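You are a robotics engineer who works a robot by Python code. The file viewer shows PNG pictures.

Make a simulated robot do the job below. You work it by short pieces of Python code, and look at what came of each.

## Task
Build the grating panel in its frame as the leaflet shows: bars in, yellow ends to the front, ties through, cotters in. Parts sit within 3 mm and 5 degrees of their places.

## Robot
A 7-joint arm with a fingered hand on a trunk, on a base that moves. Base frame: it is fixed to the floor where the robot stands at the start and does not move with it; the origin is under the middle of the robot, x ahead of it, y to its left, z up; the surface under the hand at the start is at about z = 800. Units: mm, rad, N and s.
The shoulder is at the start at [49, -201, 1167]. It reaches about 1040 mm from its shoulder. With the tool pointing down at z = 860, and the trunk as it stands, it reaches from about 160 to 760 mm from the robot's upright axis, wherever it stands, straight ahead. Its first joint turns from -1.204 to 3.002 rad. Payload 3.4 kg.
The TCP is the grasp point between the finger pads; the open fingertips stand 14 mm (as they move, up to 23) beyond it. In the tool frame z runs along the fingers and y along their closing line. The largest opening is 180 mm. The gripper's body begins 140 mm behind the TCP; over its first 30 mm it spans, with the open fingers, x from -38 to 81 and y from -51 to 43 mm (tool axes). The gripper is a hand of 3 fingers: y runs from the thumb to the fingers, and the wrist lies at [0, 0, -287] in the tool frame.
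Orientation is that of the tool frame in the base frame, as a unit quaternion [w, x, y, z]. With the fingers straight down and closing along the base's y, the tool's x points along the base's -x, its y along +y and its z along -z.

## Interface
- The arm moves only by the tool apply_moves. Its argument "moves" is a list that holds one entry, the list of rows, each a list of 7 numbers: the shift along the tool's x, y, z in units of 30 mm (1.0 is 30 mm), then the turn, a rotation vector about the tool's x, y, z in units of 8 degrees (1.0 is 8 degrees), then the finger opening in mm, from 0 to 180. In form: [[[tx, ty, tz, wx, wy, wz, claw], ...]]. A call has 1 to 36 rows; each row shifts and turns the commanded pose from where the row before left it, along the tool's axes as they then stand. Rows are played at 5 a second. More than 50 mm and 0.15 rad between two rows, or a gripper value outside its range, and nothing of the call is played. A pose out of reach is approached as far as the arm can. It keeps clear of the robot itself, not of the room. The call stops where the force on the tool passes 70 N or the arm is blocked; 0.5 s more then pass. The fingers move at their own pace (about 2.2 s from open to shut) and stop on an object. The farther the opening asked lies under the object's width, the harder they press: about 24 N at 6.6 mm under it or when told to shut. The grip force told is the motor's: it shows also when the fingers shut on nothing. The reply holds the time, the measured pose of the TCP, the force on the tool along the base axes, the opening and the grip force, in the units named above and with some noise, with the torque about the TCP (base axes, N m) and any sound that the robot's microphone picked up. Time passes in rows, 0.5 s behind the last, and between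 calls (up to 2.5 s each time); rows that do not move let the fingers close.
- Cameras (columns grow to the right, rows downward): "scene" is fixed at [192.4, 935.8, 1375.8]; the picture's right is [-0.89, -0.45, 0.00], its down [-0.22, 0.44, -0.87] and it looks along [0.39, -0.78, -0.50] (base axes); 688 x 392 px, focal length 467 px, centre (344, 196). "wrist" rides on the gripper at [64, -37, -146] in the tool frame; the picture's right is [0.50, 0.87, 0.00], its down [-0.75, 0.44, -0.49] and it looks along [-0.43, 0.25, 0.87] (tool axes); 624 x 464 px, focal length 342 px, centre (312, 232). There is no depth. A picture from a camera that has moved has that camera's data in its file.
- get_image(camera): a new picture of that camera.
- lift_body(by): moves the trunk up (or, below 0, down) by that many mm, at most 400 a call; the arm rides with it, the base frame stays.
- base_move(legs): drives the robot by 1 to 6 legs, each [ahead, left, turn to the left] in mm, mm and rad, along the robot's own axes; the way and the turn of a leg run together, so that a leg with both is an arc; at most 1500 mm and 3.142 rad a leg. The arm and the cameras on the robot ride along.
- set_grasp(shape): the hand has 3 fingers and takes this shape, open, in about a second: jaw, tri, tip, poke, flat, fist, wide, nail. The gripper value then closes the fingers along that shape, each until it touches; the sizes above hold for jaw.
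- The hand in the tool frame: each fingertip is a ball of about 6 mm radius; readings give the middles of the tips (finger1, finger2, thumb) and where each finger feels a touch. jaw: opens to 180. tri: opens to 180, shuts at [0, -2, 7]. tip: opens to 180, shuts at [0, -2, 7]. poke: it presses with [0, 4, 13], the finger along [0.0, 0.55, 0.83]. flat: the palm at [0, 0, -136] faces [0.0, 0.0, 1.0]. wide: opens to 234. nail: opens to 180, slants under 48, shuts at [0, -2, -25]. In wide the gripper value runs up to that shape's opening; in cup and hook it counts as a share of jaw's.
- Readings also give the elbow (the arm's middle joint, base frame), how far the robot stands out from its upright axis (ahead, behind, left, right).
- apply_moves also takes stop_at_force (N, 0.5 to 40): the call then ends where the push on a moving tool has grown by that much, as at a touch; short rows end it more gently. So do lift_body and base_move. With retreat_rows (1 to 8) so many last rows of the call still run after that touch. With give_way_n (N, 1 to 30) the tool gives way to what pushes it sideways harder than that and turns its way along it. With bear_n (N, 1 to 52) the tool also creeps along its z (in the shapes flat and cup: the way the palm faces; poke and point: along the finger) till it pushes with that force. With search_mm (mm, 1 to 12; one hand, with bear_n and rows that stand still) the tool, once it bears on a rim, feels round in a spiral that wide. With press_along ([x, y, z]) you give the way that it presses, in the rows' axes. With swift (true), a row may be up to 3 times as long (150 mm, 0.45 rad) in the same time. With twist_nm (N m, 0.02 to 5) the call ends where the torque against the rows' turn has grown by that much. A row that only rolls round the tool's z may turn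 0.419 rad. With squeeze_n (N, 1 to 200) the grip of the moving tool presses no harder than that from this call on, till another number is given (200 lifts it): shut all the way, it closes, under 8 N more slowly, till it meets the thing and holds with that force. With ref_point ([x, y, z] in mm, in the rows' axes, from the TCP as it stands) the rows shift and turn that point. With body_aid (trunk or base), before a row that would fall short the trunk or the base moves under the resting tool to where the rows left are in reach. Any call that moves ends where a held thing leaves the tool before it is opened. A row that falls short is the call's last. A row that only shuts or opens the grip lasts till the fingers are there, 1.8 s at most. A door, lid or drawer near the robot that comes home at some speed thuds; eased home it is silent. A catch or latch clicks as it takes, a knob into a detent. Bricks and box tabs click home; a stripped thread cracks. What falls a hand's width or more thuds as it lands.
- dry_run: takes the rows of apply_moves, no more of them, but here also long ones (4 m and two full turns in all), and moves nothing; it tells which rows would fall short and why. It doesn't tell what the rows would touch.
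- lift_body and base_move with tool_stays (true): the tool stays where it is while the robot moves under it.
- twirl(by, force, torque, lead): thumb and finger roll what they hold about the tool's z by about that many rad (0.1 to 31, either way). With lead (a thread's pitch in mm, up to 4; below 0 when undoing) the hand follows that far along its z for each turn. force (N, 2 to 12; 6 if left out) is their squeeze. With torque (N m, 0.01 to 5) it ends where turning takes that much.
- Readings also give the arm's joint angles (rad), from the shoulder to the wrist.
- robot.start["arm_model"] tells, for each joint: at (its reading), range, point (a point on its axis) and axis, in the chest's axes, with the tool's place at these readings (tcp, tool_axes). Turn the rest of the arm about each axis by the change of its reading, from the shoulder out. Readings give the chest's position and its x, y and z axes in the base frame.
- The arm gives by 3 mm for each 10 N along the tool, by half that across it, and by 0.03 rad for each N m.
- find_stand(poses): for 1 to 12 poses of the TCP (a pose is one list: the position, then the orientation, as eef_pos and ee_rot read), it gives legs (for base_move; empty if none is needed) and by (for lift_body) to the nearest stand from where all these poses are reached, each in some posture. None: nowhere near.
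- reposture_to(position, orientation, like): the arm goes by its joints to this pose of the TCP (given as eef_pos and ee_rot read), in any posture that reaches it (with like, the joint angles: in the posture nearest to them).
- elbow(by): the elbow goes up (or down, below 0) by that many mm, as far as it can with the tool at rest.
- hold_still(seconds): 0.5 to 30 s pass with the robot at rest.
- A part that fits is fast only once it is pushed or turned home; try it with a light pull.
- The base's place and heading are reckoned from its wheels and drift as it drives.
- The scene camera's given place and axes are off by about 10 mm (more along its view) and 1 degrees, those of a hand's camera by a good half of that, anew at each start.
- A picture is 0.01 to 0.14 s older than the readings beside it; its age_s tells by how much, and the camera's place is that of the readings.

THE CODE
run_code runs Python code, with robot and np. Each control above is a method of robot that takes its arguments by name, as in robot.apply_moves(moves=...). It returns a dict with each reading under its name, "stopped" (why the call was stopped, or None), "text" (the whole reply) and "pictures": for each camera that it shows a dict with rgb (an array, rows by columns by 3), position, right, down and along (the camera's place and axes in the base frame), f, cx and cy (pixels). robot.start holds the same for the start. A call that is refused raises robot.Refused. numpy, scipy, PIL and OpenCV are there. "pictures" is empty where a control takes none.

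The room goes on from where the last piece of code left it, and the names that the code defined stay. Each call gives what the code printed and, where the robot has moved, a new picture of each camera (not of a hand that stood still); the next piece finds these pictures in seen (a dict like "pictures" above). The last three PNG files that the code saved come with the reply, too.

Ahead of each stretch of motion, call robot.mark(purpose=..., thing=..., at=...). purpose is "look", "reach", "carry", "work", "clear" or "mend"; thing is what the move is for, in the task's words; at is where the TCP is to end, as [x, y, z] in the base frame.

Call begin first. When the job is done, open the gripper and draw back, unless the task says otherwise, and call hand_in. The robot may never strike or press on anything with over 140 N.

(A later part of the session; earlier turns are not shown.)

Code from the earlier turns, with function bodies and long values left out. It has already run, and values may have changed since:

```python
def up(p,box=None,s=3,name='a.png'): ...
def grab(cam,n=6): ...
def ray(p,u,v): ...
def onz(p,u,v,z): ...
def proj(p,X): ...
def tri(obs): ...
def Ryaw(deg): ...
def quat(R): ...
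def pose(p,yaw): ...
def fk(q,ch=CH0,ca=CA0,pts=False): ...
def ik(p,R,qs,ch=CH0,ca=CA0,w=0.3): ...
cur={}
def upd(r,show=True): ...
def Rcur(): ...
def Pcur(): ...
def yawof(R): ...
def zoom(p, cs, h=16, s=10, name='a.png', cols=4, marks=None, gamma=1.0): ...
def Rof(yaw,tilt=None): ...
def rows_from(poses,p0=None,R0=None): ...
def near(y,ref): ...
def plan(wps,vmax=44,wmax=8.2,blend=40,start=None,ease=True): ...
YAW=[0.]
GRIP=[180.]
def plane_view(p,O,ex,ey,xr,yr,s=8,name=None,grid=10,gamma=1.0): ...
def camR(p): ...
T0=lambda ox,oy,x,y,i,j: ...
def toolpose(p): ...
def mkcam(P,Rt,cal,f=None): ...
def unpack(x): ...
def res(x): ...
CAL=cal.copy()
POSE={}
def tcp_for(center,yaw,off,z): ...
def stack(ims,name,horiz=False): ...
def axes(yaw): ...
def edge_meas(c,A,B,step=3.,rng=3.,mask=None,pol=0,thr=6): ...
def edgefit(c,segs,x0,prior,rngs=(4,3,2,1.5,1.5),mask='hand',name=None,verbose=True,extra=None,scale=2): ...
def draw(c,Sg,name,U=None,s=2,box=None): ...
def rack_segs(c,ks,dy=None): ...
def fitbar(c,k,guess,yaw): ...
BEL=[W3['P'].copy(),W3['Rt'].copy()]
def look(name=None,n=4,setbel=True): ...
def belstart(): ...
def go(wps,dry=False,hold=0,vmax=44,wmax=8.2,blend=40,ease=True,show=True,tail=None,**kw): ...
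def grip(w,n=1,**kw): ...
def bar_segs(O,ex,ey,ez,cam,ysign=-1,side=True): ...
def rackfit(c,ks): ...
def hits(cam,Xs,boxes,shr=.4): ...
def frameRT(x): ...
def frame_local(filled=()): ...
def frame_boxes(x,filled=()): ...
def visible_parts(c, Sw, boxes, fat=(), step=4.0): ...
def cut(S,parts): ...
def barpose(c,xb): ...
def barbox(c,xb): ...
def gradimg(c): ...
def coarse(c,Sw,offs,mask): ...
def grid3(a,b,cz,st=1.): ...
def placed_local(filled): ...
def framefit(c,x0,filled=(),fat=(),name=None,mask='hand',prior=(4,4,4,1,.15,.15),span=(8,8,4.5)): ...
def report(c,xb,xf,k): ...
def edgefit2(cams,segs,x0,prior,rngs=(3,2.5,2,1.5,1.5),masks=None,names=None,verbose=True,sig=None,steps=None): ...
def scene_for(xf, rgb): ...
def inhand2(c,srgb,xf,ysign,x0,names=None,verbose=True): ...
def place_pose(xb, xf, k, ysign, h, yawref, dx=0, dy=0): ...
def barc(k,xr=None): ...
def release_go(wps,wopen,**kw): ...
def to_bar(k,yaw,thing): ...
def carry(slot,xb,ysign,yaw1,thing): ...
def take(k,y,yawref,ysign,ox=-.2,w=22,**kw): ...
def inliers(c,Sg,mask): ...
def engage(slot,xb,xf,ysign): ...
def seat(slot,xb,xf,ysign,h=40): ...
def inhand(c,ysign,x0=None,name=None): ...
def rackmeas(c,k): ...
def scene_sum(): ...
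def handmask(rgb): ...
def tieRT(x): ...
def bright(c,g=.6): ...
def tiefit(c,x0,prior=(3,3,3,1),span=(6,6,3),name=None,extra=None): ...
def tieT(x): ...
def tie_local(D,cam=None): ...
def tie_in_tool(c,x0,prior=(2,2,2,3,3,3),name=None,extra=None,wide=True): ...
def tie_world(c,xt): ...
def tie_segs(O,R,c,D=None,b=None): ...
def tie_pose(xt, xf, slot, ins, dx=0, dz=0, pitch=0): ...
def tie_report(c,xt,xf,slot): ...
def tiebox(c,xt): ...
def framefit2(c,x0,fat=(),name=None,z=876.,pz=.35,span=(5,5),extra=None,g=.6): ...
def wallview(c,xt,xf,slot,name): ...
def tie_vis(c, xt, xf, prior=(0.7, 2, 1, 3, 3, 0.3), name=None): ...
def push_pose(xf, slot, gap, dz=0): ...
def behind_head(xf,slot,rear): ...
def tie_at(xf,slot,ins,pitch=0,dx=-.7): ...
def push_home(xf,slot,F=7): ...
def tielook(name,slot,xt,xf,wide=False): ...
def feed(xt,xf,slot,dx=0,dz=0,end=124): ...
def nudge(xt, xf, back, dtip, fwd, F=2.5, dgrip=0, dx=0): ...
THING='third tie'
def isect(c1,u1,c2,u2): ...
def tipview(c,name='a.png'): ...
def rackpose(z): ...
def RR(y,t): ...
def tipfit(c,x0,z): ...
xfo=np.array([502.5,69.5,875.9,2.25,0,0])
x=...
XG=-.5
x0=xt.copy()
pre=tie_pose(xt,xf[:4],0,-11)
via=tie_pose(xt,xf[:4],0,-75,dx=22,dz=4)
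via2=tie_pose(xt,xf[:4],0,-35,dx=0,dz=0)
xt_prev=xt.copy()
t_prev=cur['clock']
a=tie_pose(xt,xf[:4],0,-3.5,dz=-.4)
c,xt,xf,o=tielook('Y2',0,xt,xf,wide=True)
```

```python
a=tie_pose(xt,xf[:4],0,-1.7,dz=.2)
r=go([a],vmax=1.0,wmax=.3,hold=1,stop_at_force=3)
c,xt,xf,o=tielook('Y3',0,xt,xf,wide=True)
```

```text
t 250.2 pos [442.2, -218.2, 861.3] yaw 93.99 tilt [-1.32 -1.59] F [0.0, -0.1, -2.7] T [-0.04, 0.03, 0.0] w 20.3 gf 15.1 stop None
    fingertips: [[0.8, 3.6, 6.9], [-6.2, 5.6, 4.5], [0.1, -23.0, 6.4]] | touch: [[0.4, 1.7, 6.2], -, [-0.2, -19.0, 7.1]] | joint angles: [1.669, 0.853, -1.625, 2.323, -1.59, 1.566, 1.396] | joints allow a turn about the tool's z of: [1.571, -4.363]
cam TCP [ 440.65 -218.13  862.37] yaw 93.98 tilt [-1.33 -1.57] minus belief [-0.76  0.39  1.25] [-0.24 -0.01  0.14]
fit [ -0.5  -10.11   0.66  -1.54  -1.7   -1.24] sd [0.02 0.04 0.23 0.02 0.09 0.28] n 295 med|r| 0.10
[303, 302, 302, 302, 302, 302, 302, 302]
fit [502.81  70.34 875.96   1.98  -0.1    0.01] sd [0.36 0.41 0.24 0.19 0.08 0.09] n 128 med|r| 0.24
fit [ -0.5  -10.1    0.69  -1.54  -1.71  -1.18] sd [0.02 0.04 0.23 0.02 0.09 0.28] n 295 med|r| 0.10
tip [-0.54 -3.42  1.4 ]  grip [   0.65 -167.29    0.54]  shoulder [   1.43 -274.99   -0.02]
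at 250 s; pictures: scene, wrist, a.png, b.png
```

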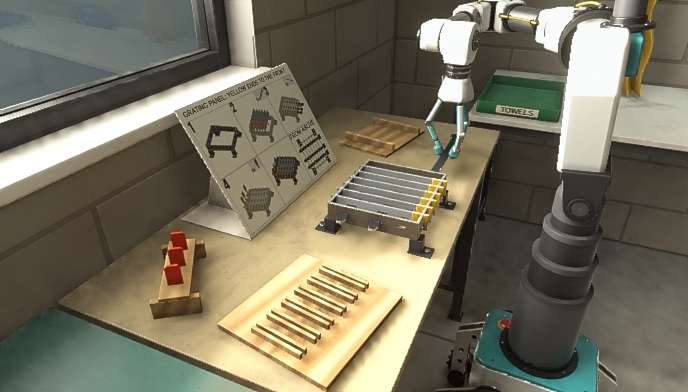

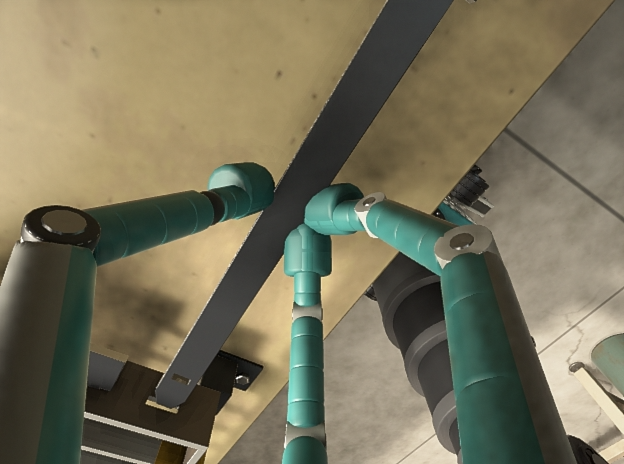

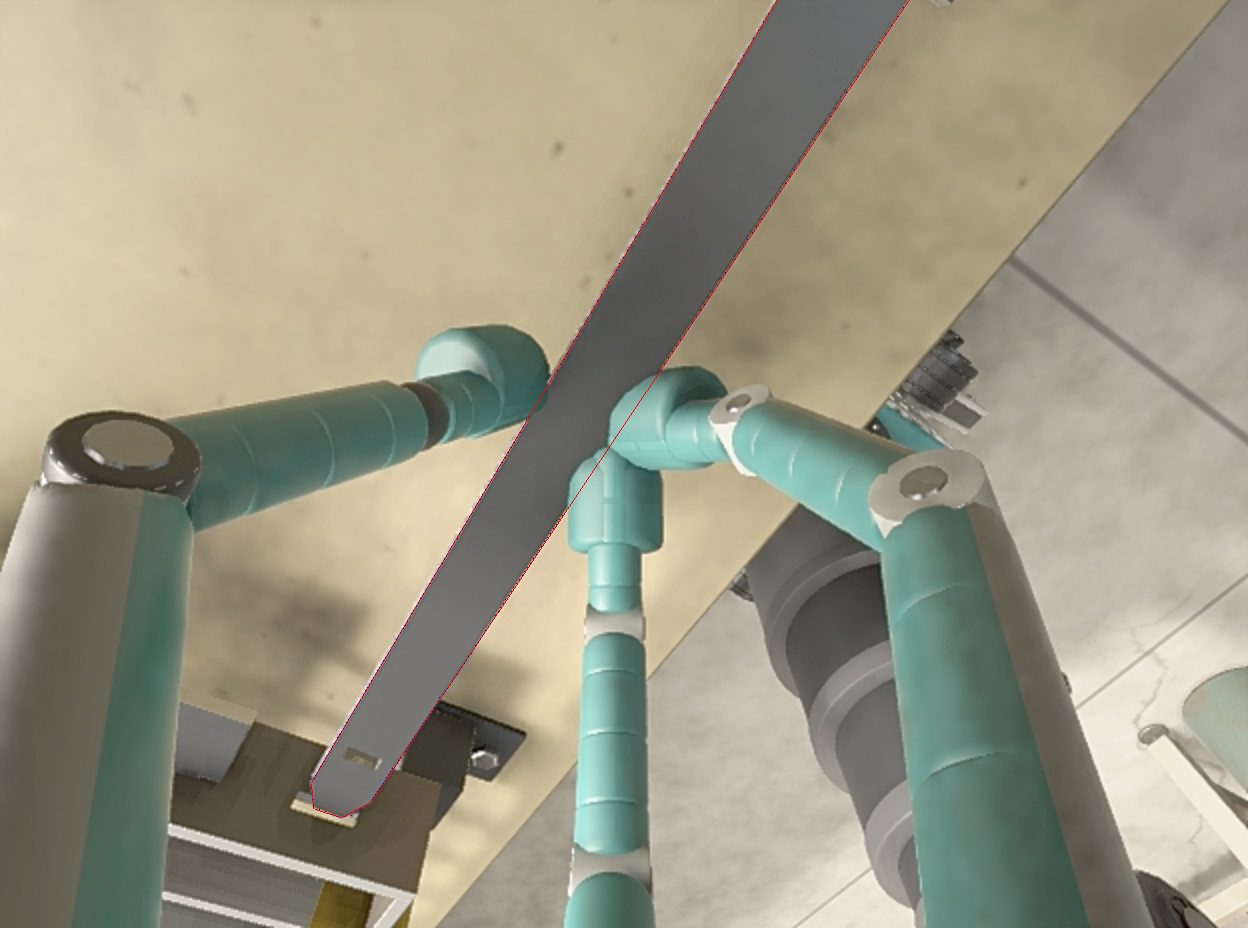

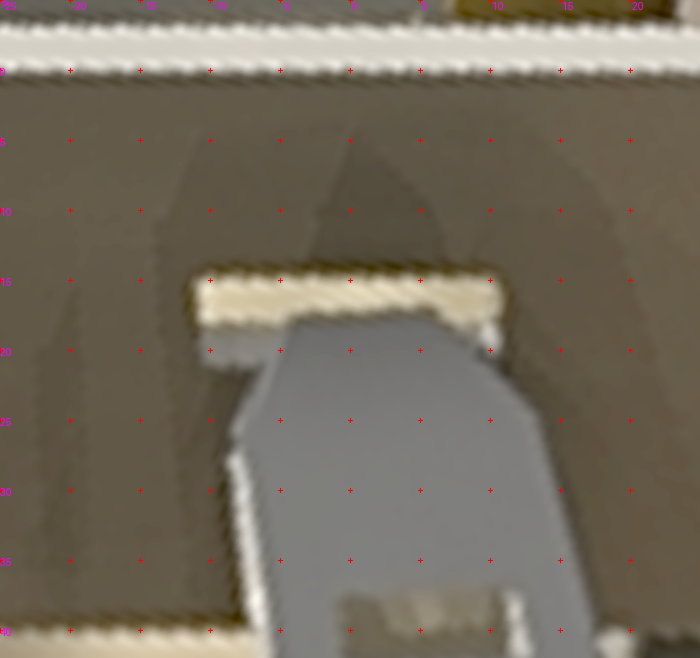

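```python
def feed2(xt,xf,slot,dx,dz0,dz1,start=0,end=123):
    a=tie_pose(xt,xf,slot,start,dx=dx,dz=dz0);b=tie_pose(xt,xf,slot,start+9,dx=dx,dz=dz0);e=tie_pose(xt,xf,slot,end,dx=dx,dz=dz1)
    robot.mark(purpose='work',thing=THING,at=[float(v) for v in e[0]])
    p1,_=plan([a,b],vmax=1.9,wmax=1,blend=.2,start=belstart(),ease=False);p2,en=plan([e],vmax=4.6,start=np.r_[b[0],b[1],0,b[3]])
    P=p1+p2;rows=rows_from(P,BEL[0],BEL[1]);print(len(rows))
    r=upd(robot.apply_moves(moves=[rows[:36]],stop_at_force=3.2));YAW[0]=en[3]
    BEL[0],BEL[1]=(Pcur(),Rcur()) if r['stopped'] else (P[:36][-1][0].copy(),P[:36][-1][1].copy())
    return r
r=feed2(xt,xf,0,-.2,1.0,.4,start=-1.5)
c,xt,xf,o=tielook('Y4',0,xt,xf)
```

```text
33
t 251.7 pos [441.0, -214.6, 860.8] yaw 93.51 tilt [-1.49 -1.59] F [0.8, -1.1, -2.7] T [-0.02, 0.07, -0.02] w 20.0 gf 15.1 stop stopped in row 5: the force on the tool changed by as much as was asked; the commanded pose now lies on the row's line, as far along as the tool got
    fingertips: [[2.1, 3.6, 7.6], [-6.1, 3.3, 4.0], [0.1, -23.0, 6.4]] | touch: [[1.1, 1.2, 7.1], -, [0.6, -20.4, 6.4]] | joint angles: [1.667, 0.838, -1.62, 2.32, -1.587, 1.569, 1.419] | joints allow a turn about the tool's z of: [1.571, -4.363] | stopped in row 5: the force on the tool changed by as much as was asked; the commanded pose now lies on the row's line, as far along as the tool got
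cam TCP [ 441.81 -213.74  863.59] yaw 93.35 tilt [-1.42 -1.59] minus belief [0.81 0.86 2.79] [-0.01 -0.08 -0.16]
fit [504.83  70.63 876.09   1.94  -0.15   0.02] sd [0.33 0.41 0.23 0.18 0.08 0.09] n 147 med|r| 0.24
fit [ -0.5  -10.85   0.79  -0.96  -2.11  -1.15] sd [0.02 0.04 0.23 0.02 0.1  0.29] n 289 med|r| 0.10
tip [-0.21  0.56  3.34]  grip [   0.91 -163.3     1.25]  shoulder [   1.65 -270.99   -0.12]
at 252 s; pictures: scene, wrist, a.png, b.png
```

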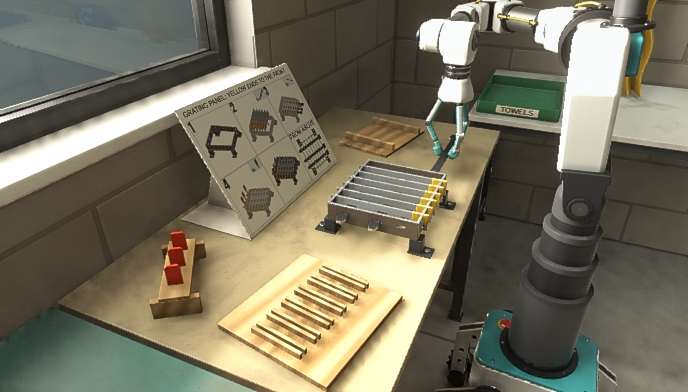

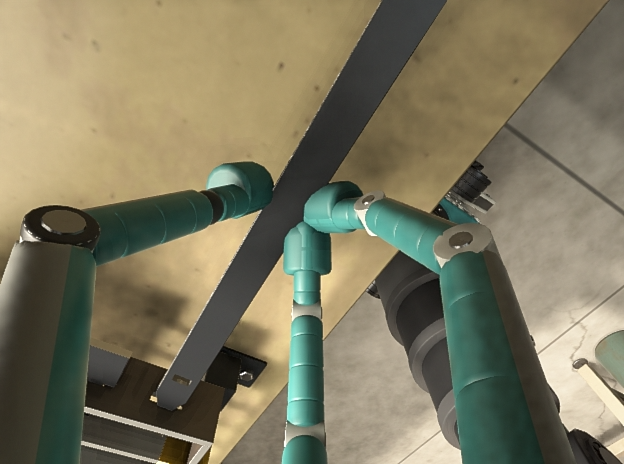

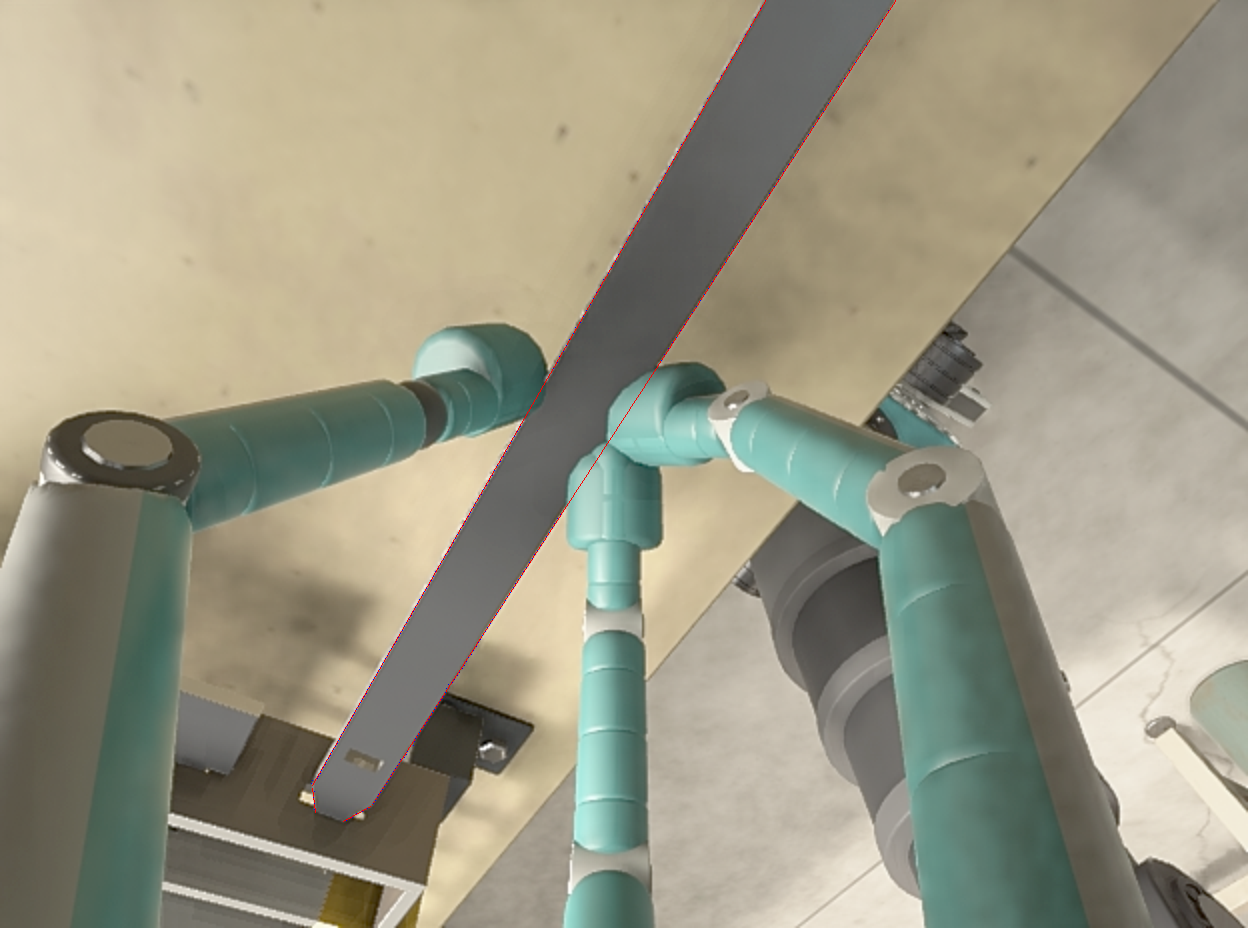

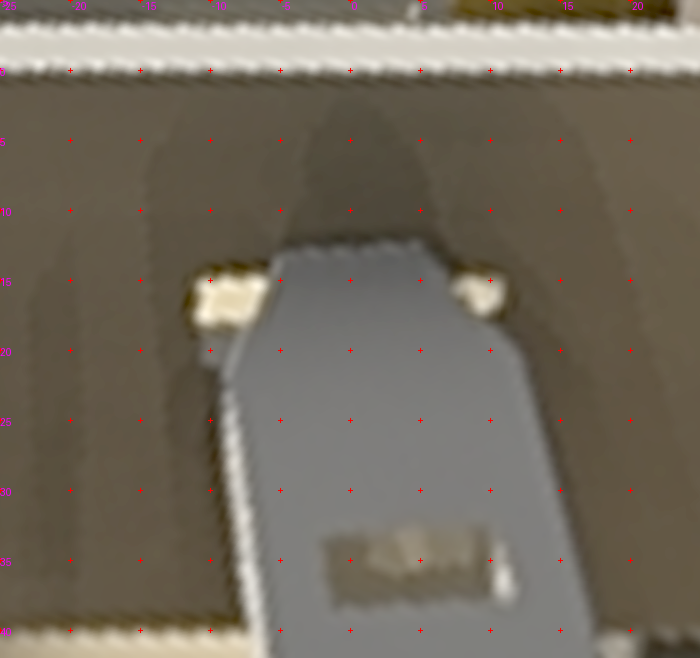

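```python
BEL[0]=(c['P']+c['read'][0])/2
r=nudge(xt,xf,1.8,-3.7,12,F=2.8,dgrip=-1.3)
c,xt,xf,o=tielook('Y5',0,xt,xf)
```

```text
t 254.2 pos [440.8, -214.2, 861.6] yaw 93.43 tilt [-1.3  -2.55] F [-0.3, -2.6, -2.5] T [-0.04, 0.01, -0.05] w 20.0 gf 14.5 stop stopped in row 10: the force on the tool changed by as much as was asked; the commanded pose now lies on the row's line, as far along as the tool got
    fingertips: [[1.5, 3.2, 6.9], [-4.8, 4.3, 4.3], [0.1, -23.0, 6.4]] | touch: [[0.7, 1.0, 6.3], -, [-0.1, -20.7, 6.6]] | joint angles: [1.667, 0.82, -1.621, 2.32, -1.59, 1.583, 1.436] | joints allow a turn about the tool's z of: [1.571, -4.363] | stopped in row 10: the force on the tool changed by as much as was asked; the commanded pose now lies on the row's line, as far along as the tool got
cam TCP [ 440.08 -213.66  862.11] yaw 93.41 tilt [-1.24 -2.55] minus belief [-0.72  0.54  0.51] [-0.   -0.06 -0.02]
fit [503.77  69.01 875.6    1.96  -0.06  -0.03] sd [0.34 0.39 0.26 0.18 0.08 0.09] n 127 med|r| 0.25
fit [ -0.5  -10.81   0.86  -0.1   -3.31  -1.15] sd [0.02 0.04 0.24 0.02 0.11 0.29] n 287 med|r| 0.08
tip [-3.48  2.24  3.26]  grip [   0.13 -161.58    0.69]  shoulder [   2.5  -269.24   -1.  ]
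at 254 s; pictures: scene, wrist, a.png, b.png
```

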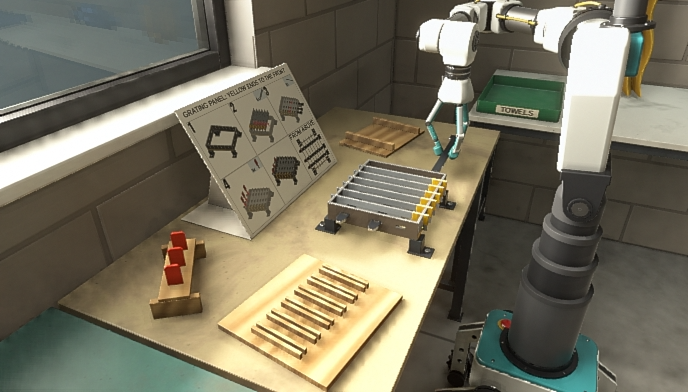

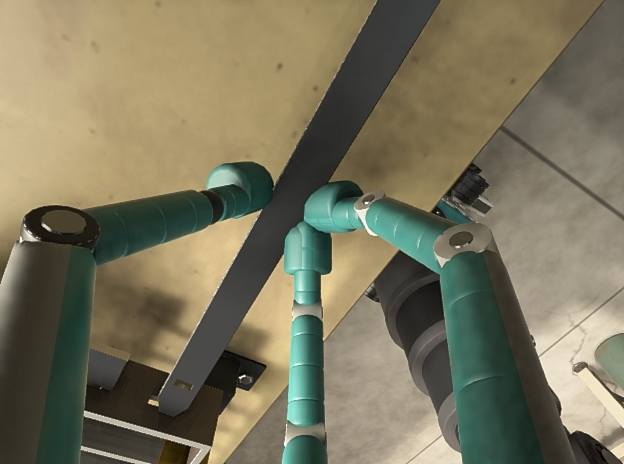

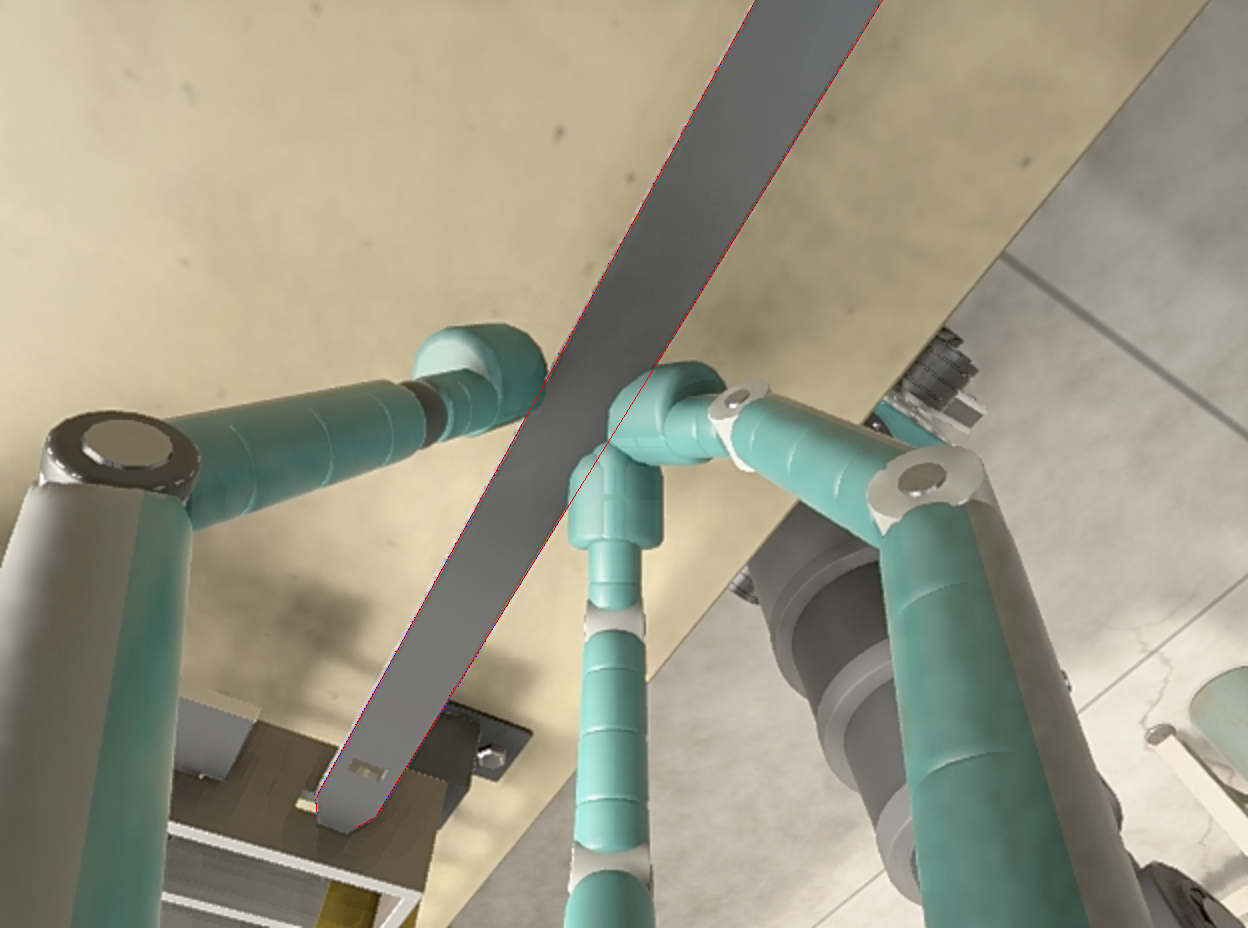

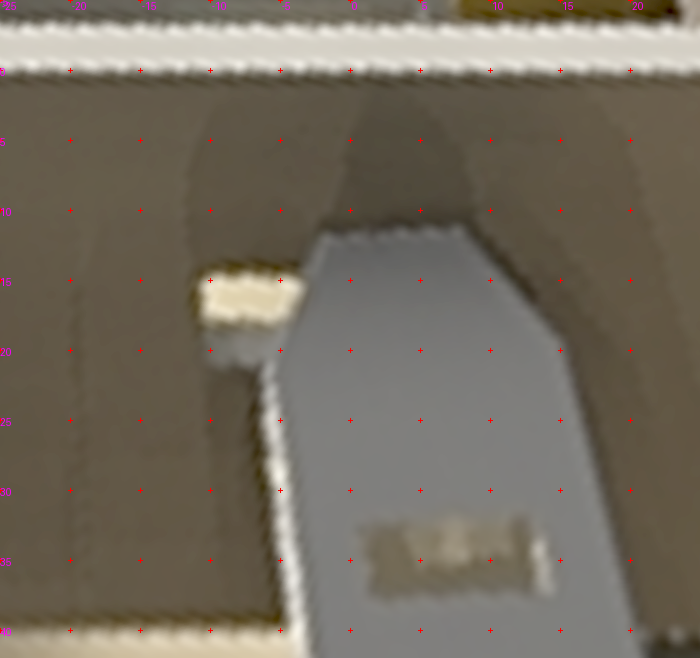

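```python
XG=.7;x0=xt.copy();x0[0]=XG;xt=tie_vis(c,x0,xf,prior=(.02,2,1,3,3,.3));o=tie_report(c,xt,xf,0)
Rf=frameRT(xf)[1];st=belstart()
a=tie_pose(xt,xf,0,o[0][1]-5.5,dz=-1.6)
p1,_=plan([(BEL[0]-4*Rf[:,1],st[3],0,st[5:])],vmax=2,start=st,ease=False)
p2,en=plan([a],vmax=1.2,wmax=.5,start=np.r_[BEL[0]-4*Rf[:,1],st[3:]],ease=False)
P=p1+p2+[p2[-1]]
r=upd(robot.apply_moves(moves=[rows_from(P,BEL[0],BEL[1])]));YAW[0]=en[3];BEL[0],BEL[1]=P[-1][0].copy(),P[-1][1].copy()
c,xt,xf,o=tielook('Y6',0,xt,xf,wide=True)
```

```text
fit [  0.7  -10.83   0.77  -0.13  -3.51  -1.22] sd [0.02 0.04 0.24 0.02 0.11 0.29] n 289 med|r| 0.10
tip [-3.33  1.03  3.96]  grip [   0.18 -162.78    0.83]  shoulder [   2.49 -270.43   -1.23]  
t 255.8 pos [441.2, -217.4, 858.7] yaw 92.22 tilt [-0.99 -3.34] F [0.6, 0.2, -1.8] T [-0.03, 0.03, -0.02] w 19.8 gf 14.4 stop None
    fingertips: [[0.1, 5.0, 7.2], [-6.4, 5.7, 4.2], [0.8, -21.8, 7.9]] | touch: [[-0.9, 2.5, 5.9], -, [-0.5, -19.5, 6.9]] | joint angles: [1.665, 0.822, -1.628, 2.321, -1.604, 1.592, 1.459] | joints allow a turn about the tool's z of: [1.571, -4.363]
cam TCP [ 440.84 -218.39  860.19] yaw 92.31 tilt [-0.95 -3.32] minus belief [0.74 0.59 0.55] [ 0.3  -0.11  0.15]
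fit [ 0.7  -9.65  0.32 -3.15 -2.51 -1.45] sd [0.02 0.05 0.24 0.02 0.09 0.28] n 300 med|r| 0.11
[312, 312, 312, 312, 312, 312, 312, 312]
fit [503.31  69.3  876.43   2.05  -0.05   0.  ] sd [0.4  0.47 0.3  0.18 0.09 0.09] n 105 med|r| 0.26
fit [ 0.7  -9.66  0.26 -3.14 -2.49 -1.55] sd [0.02 0.05 0.23 0.02 0.09 0.28] n 299 med|r| 0.11
tip [ 8.   -4.29 -3.57]  grip [  -0.38 -167.94   -1.31]  shoulder [  -5.89 -275.49    0.17]
at 256 s; pictures: scene, wrist, a.png, b.png
```

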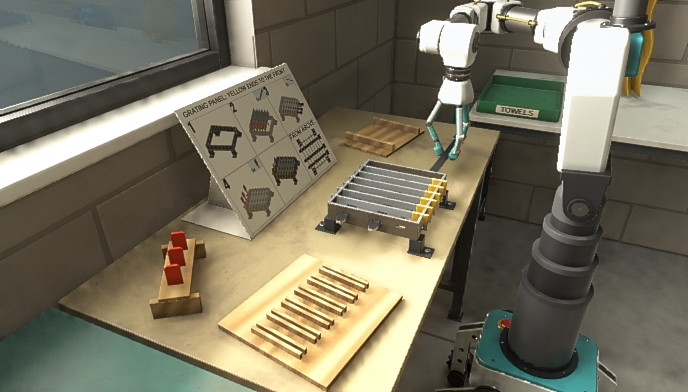

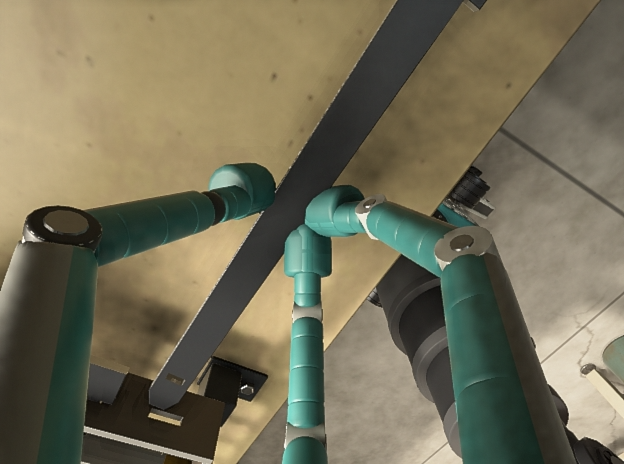

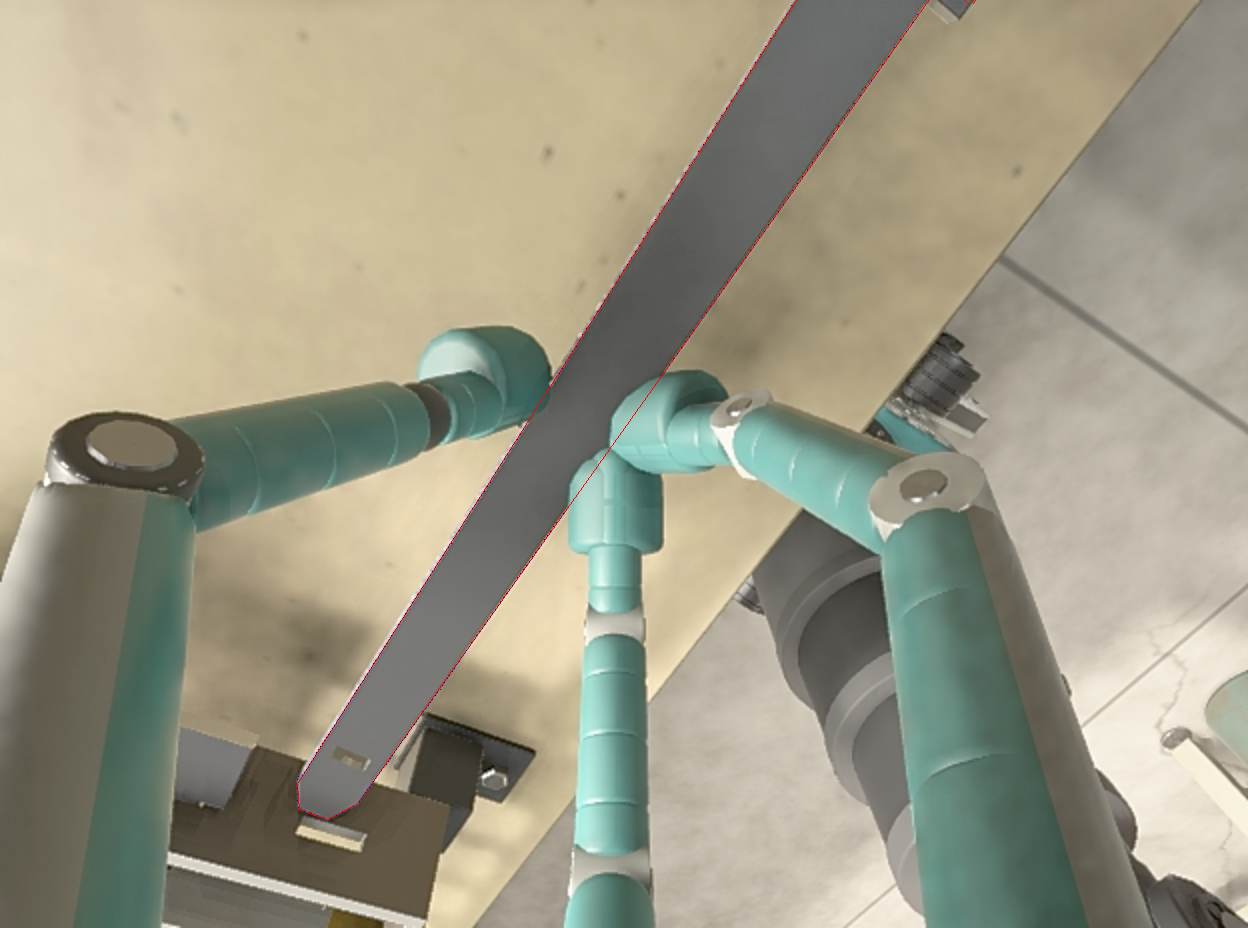

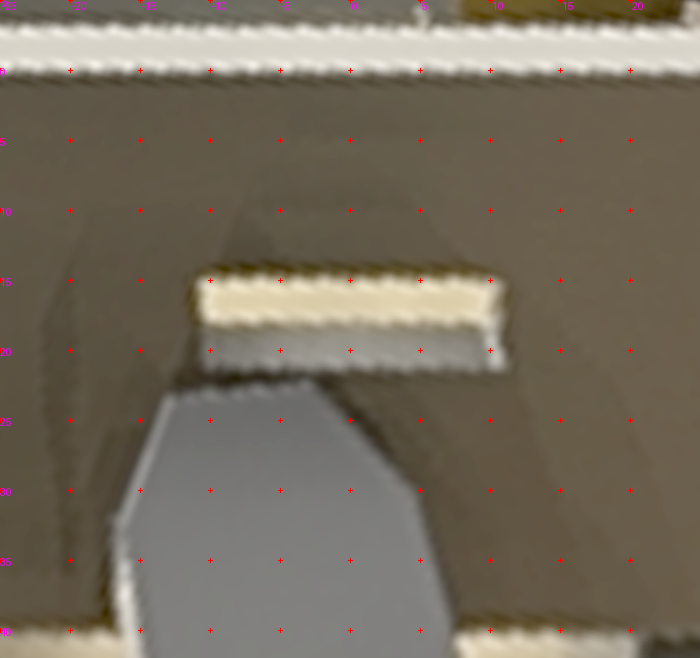

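```python
XG=-.5;x0=xt.copy();x0[0]=XG;xt=tie_vis(c,x0,xf,prior=(.02,2,1,3,3,.3));o=tie_report(c,xt,xf,0)
x1=xt.copy();x1[3]+=.6
a=tie_pose(x1,xf,0,-2.0,dz=-.9)
r=go([a],vmax=.8,wmax=.5,hold=1)
c,xt,xf,o=tielook('Y7',0,xt,xf,wide=True)
```

```text
fit [-0.5  -9.71  0.35 -3.11 -2.34 -1.53] sd [0.02 0.05 0.23 0.02 0.09 0.28] n 300 med|r| 0.11
tip [ 7.95 -3.1  -4.16]  grip [  -0.34 -166.75   -1.46]  shoulder [  -5.79 -274.3     0.31]  
t 257.7 pos [440.2, -218.0, 858.9] yaw 94.17 tilt [-1.44 -2.73] F [0.3, -0.4, -1.7] T [-0.01, 0.01, 0.0] w 20.0 gf 14.7 stop None
    fingertips: [[0.7, 5.4, 5.5], [-6.4, 5.7, 4.2], [0.8, -21.8, 7.9]] | touch: [[-0.8, 2.1, 6.2], -, [0.4, -18.8, 7.6]] | joint angles: [1.662, 0.833, -1.625, 2.318, -1.597, 1.585, 1.408] | joints allow a turn about the tool's z of: [1.571, -4.363]
cam TCP [ 441.44 -219.59  860.56] yaw 94.23 tilt [-1.46 -2.84] minus belief [ 0.24 -1.68 -0.29] [-0.41 -0.01 -0.4 ]
fit [-0.5  -9.99  0.46 -2.57 -1.31 -1.35] sd [0.02 0.05 0.24 0.02 0.09 0.28] n 298 med|r| 0.12
[308, 308, 308, 308, 308, 308, 308, 308]
fit [503.53  68.09 876.45   2.01  -0.06   0.04] sd [0.39 0.42 0.29 0.19 0.08 0.09] n 107 med|r| 0.28
fit [-0.5  -9.99  0.5  -2.57 -1.32 -1.26] sd [0.02 0.05 0.23 0.02 0.09 0.28] n 298 med|r| 0.12
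tip [ 1.62 -2.62 -5.51]  grip [   0.51 -166.45   -1.47]  shoulder [  -0.22 -274.11    1.19]
at 258 s; pictures: scene, wrist, a.png, b.png
```

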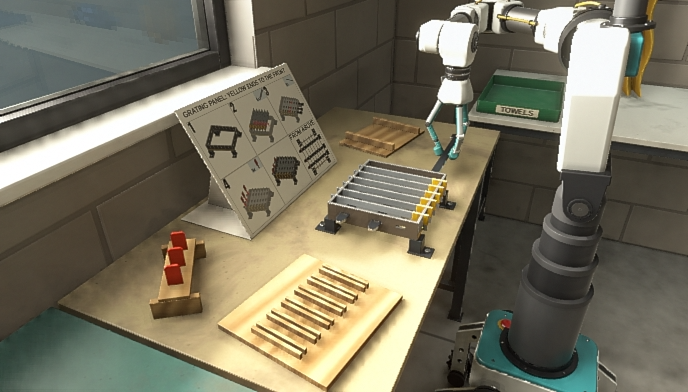

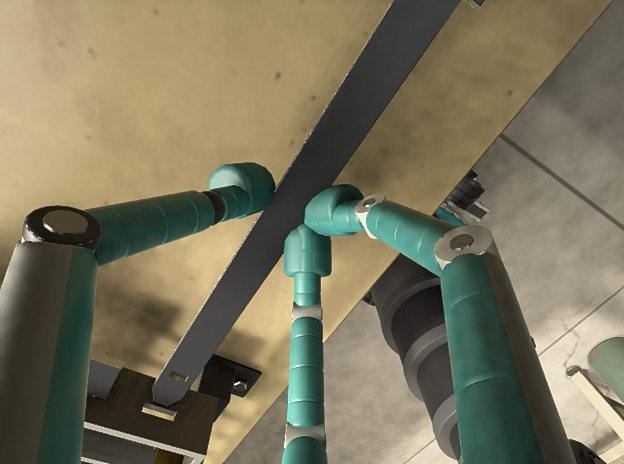

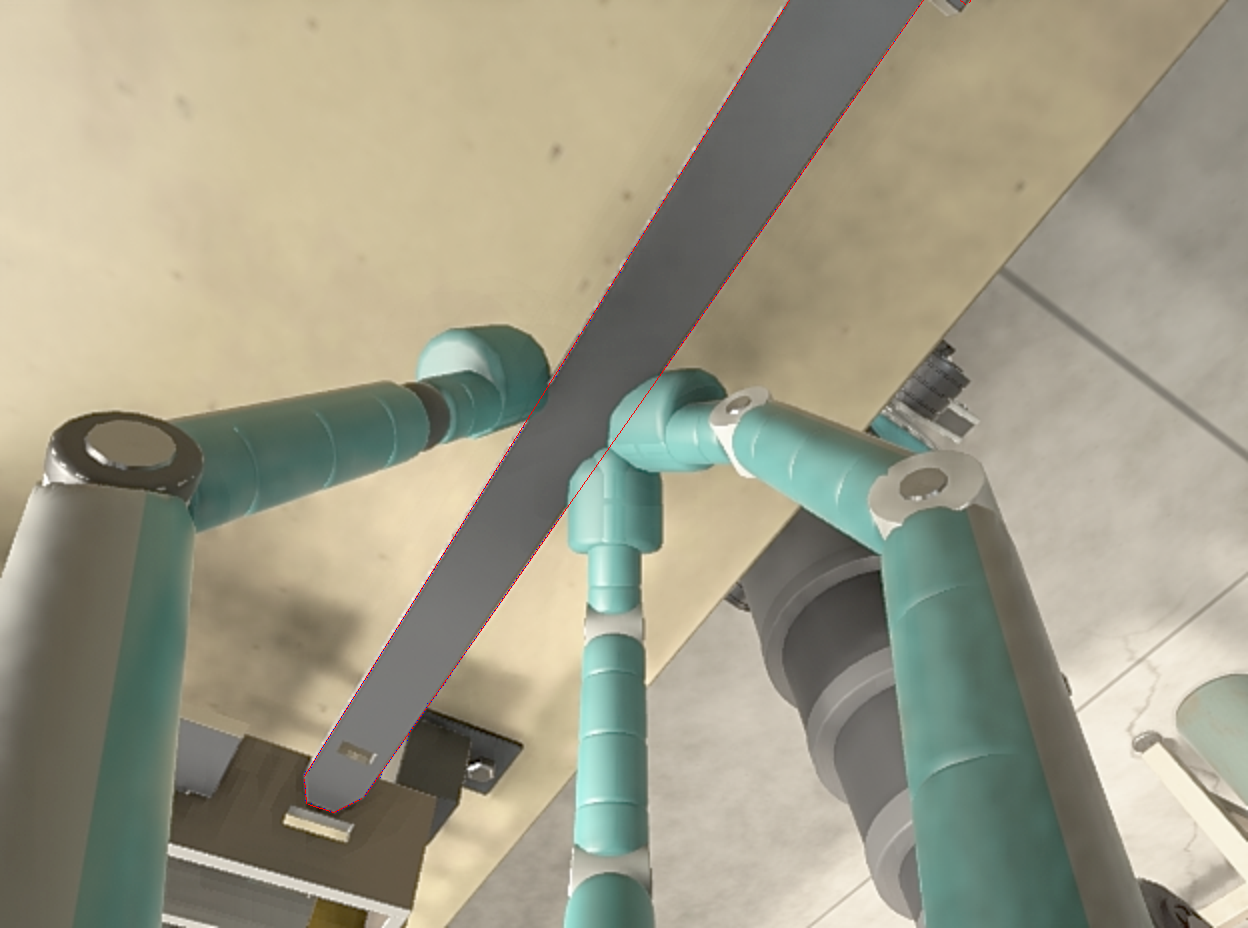

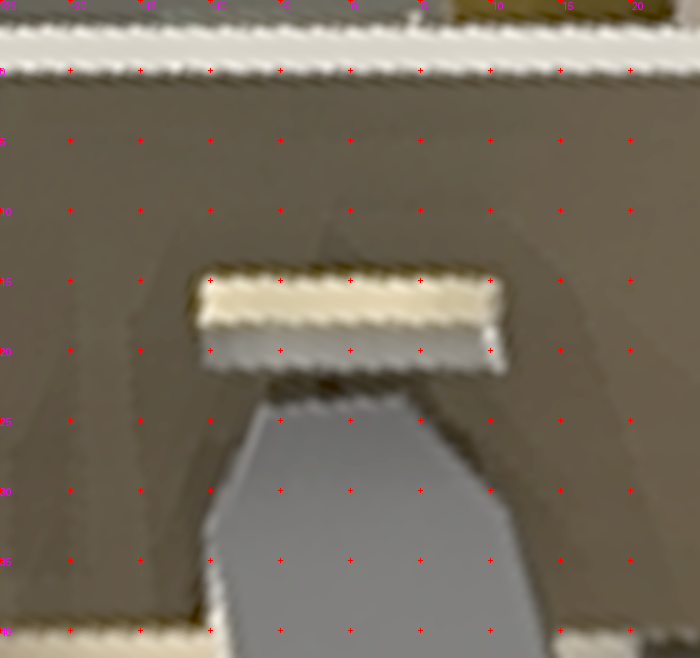

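```python
x=xt.copy()
for i in range(6):
    r=upd(robot.hold_still(seconds=.5),False)
    cc=look(None,3,setbel=False);x=tie_vis(cc,x,xf,prior=(.02,2,.3,3,3,.3));print(cur['clock'],x)
```

```text
cam TCP [ 441.46 -219.58  860.65] yaw 94.23 tilt [-1.46 -2.84] minus belief [0.02 0.   0.1 ] [ 0.   -0.01 -0.  ]
fit [ -0.5  -10.07   0.5   -2.5   -2.08  -1.28] sd [0.02 0.04 0.18 0.02 0.08 0.27] n 297 med|r| 0.09
258.2 [ -0.5  -10.07   0.5   -2.5   -2.08  -1.28]
cam TCP [ 441.46 -219.58  860.65] yaw 94.23 tilt [-1.46 -2.84] minus belief [0.02 0.   0.1 ] [ 0.   -0.01 -0.  ]
fit [ -0.5  -10.19   0.49  -2.13  -1.74  -1.3 ] sd [0.02 0.04 0.19 0.02 0.09 0.27] n 295 med|r| 0.10
258.7 [ -0.5  -10.19   0.49  -2.13  -1.74  -1.3 ]
cam TCP [ 441.45 -219.58  860.56] yaw 94.23 tilt [-1.46 -2.84] minus belief [ 0.01  0.   -0.  ] [ 0. -0.  0.]
fit [ -0.5  -10.18   0.52  -2.14  -1.42  -1.26] sd [0.02 0.04 0.19 0.02 0.08 0.27] n 296 med|r| 0.10
259.2 [ -0.5  -10.18   0.52  -2.14  -1.42  -1.26]
cam TCP [ 441.45 -219.58  860.56] yaw 94.23 tilt [-1.46 -2.84] minus belief [ 0.01  0.   -0.  ] [ 0. -0.  0.]
fit [ -0.5  -10.27   0.5   -2.    -1.92  -1.28] sd [0.02 0.04 0.19 0.02 0.08 0.27] n 294 med|r| 0.11
259.8 [ -0.5  -10.27   0.5   -2.    -1.92  -1.28]
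cam TCP [ 441.45 -219.58  860.56] yaw 94.23 tilt [-1.46 -2.84] minus belief [ 0.01  0.   -0.  ] [ 0. -0.  0.]
fit [ -0.5  -10.35   0.54  -1.74  -1.98  -1.29] sd [0.02 0.04 0.19 0.02 0.08 0.27] n 294 med|r| 0.10
260.3 [ -0.5  -10.35   0.54  -1.74  -1.98  -1.29]
cam TCP [ 441.46 -219.58  860.55] yaw 94.23 tilt [-1.46 -2.84] minus belief [ 0.02  0.   -0.  ] [ 0.   -0.01 -0.  ]
fit [ -0.5  -10.35   0.53  -1.68  -1.72  -1.31] sd [0.02 0.04 0.19 0.02 0.09 0.27] n 295 med|r| 0.09
260.8 [ -0.5  -10.35   0.53  -1.68  -1.72  -1.31]
at 261 s; pictures: scene, wrist
```

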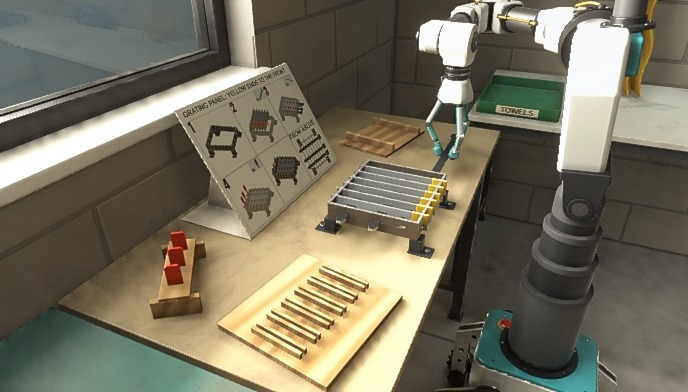

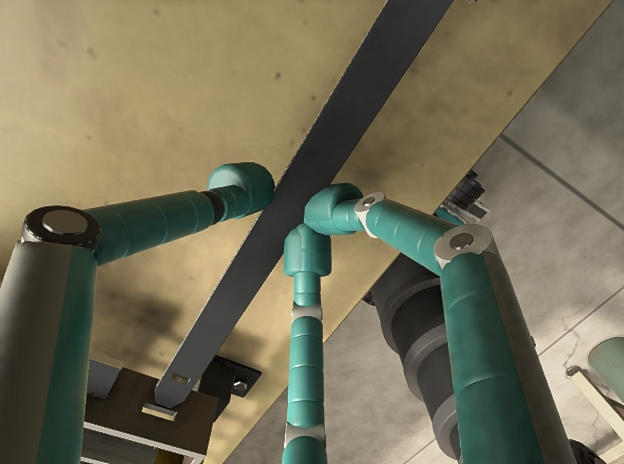

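```python
c,xt,xf,o=tielook('Y8',0,x,xf)
xe=xt.copy();xe[4]=-1.83;o=tie_report(c,xe,xf,0);Rf=frameRT(xf)[1]
def shift(d,n,hold=0,**kw):
    s=np.r_[0,(1-np.cos(np.pi*np.arange(1,n+1)/n))/2];P=[(BEL[0]+np.array(d)*k,BEL[1],GRIP[0]) for k in s[1:]];P+=[P[-1]]*hold
    r=upd(robot.apply_moves(moves=[rows_from(P,BEL[0],BEL[1])],**kw))
    if r['stopped']: BEL[0]=Pcur();BEL[1]=Rcur()
    else: BEL[0]=P[-1][0].copy()
    return r
d=Rf@[.8-o[0][0],max(0,-2.2-o[0][1]),.1-o[0][2]];print(d)
r=shift(d,5,hold=1)
c,xt,xf,o=tielook('Y9',0,xt,xf)
xe=xt.copy();xe[4]=-1.85;oe=tie_report(c,xe,xf,0)
```

```text
cam TCP [ 441.46 -219.58  860.55] yaw 94.23 tilt [-1.46 -2.84] minus belief [ 0.02  0.   -0.  ] [ 0.   -0.01 -0.  ]
fit [503.6   68.04 876.46   1.99  -0.07   0.04] sd [0.39 0.41 0.29 0.19 0.08 0.09] n 109 med|r| 0.27
fit [ -0.5  -10.36   0.52  -1.68  -1.72  -1.33] sd [0.02 0.04 0.23 0.02 0.1  0.28] n 295 med|r| 0.09
tip [-0.54 -2.56 -4.34]  grip [   0.92 -166.41   -1.51]  shoulder [   1.89 -274.09    0.36]  
tip [-0.54 -2.56 -4.02]  grip [   0.92 -166.41   -1.51]  shoulder [   1.88 -274.09    0.15]  
[1.32 0.41 4.12]
t 262.1 pos [444.0, -219.3, 863.7] yaw 94.26 tilt [-1.44 -2.73] F [-0.6, 0.0, -2.2] T [0.01, 0.01, -0.03] w 20.0 gf 15.2 stop None
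    fingertips: [[1.3, 3.8, 5.5], [-5.8, 3.8, 4.4], [0.0, -23.3, 6.3]] | touch: [[0.2, 2.2, 5.4], -, [-0.1, -20.2, 7.2]] | joint angles: [1.667, 0.833, -1.618, 2.314, -1.587, 1.59, 1.407] | joints allow a turn about the tool's z of: [1.571, -4.363]
cam TCP [ 442.47 -219.44  863.94] yaw 94.20 tilt [-1.43 -2.71] minus belief [-0.32 -0.27 -0.73] [ 0.12 -0.03 -0.03]
fit [503.71  68.17 876.05   1.92  -0.07   0.02] sd [0.38 0.42 0.27 0.18 0.08 0.09] n 120 med|r| 0.26
fit [ -0.5  -10.51   0.66  -1.28  -1.8   -1.28] sd [0.02 0.04 0.23 0.02 0.09 0.28] n 294 med|r| 0.10
tip [-0.39 -2.67 -0.06]  grip [   2.33 -166.51    2.16]  shoulder [   4.11 -274.19    3.61]  
tip [-0.38 -2.67  0.09]  grip [   2.33 -166.51    2.16]  shoulder [   4.11 -274.19    3.51]
at 262 s; pictures: scene, wrist, a.png, b.png
```

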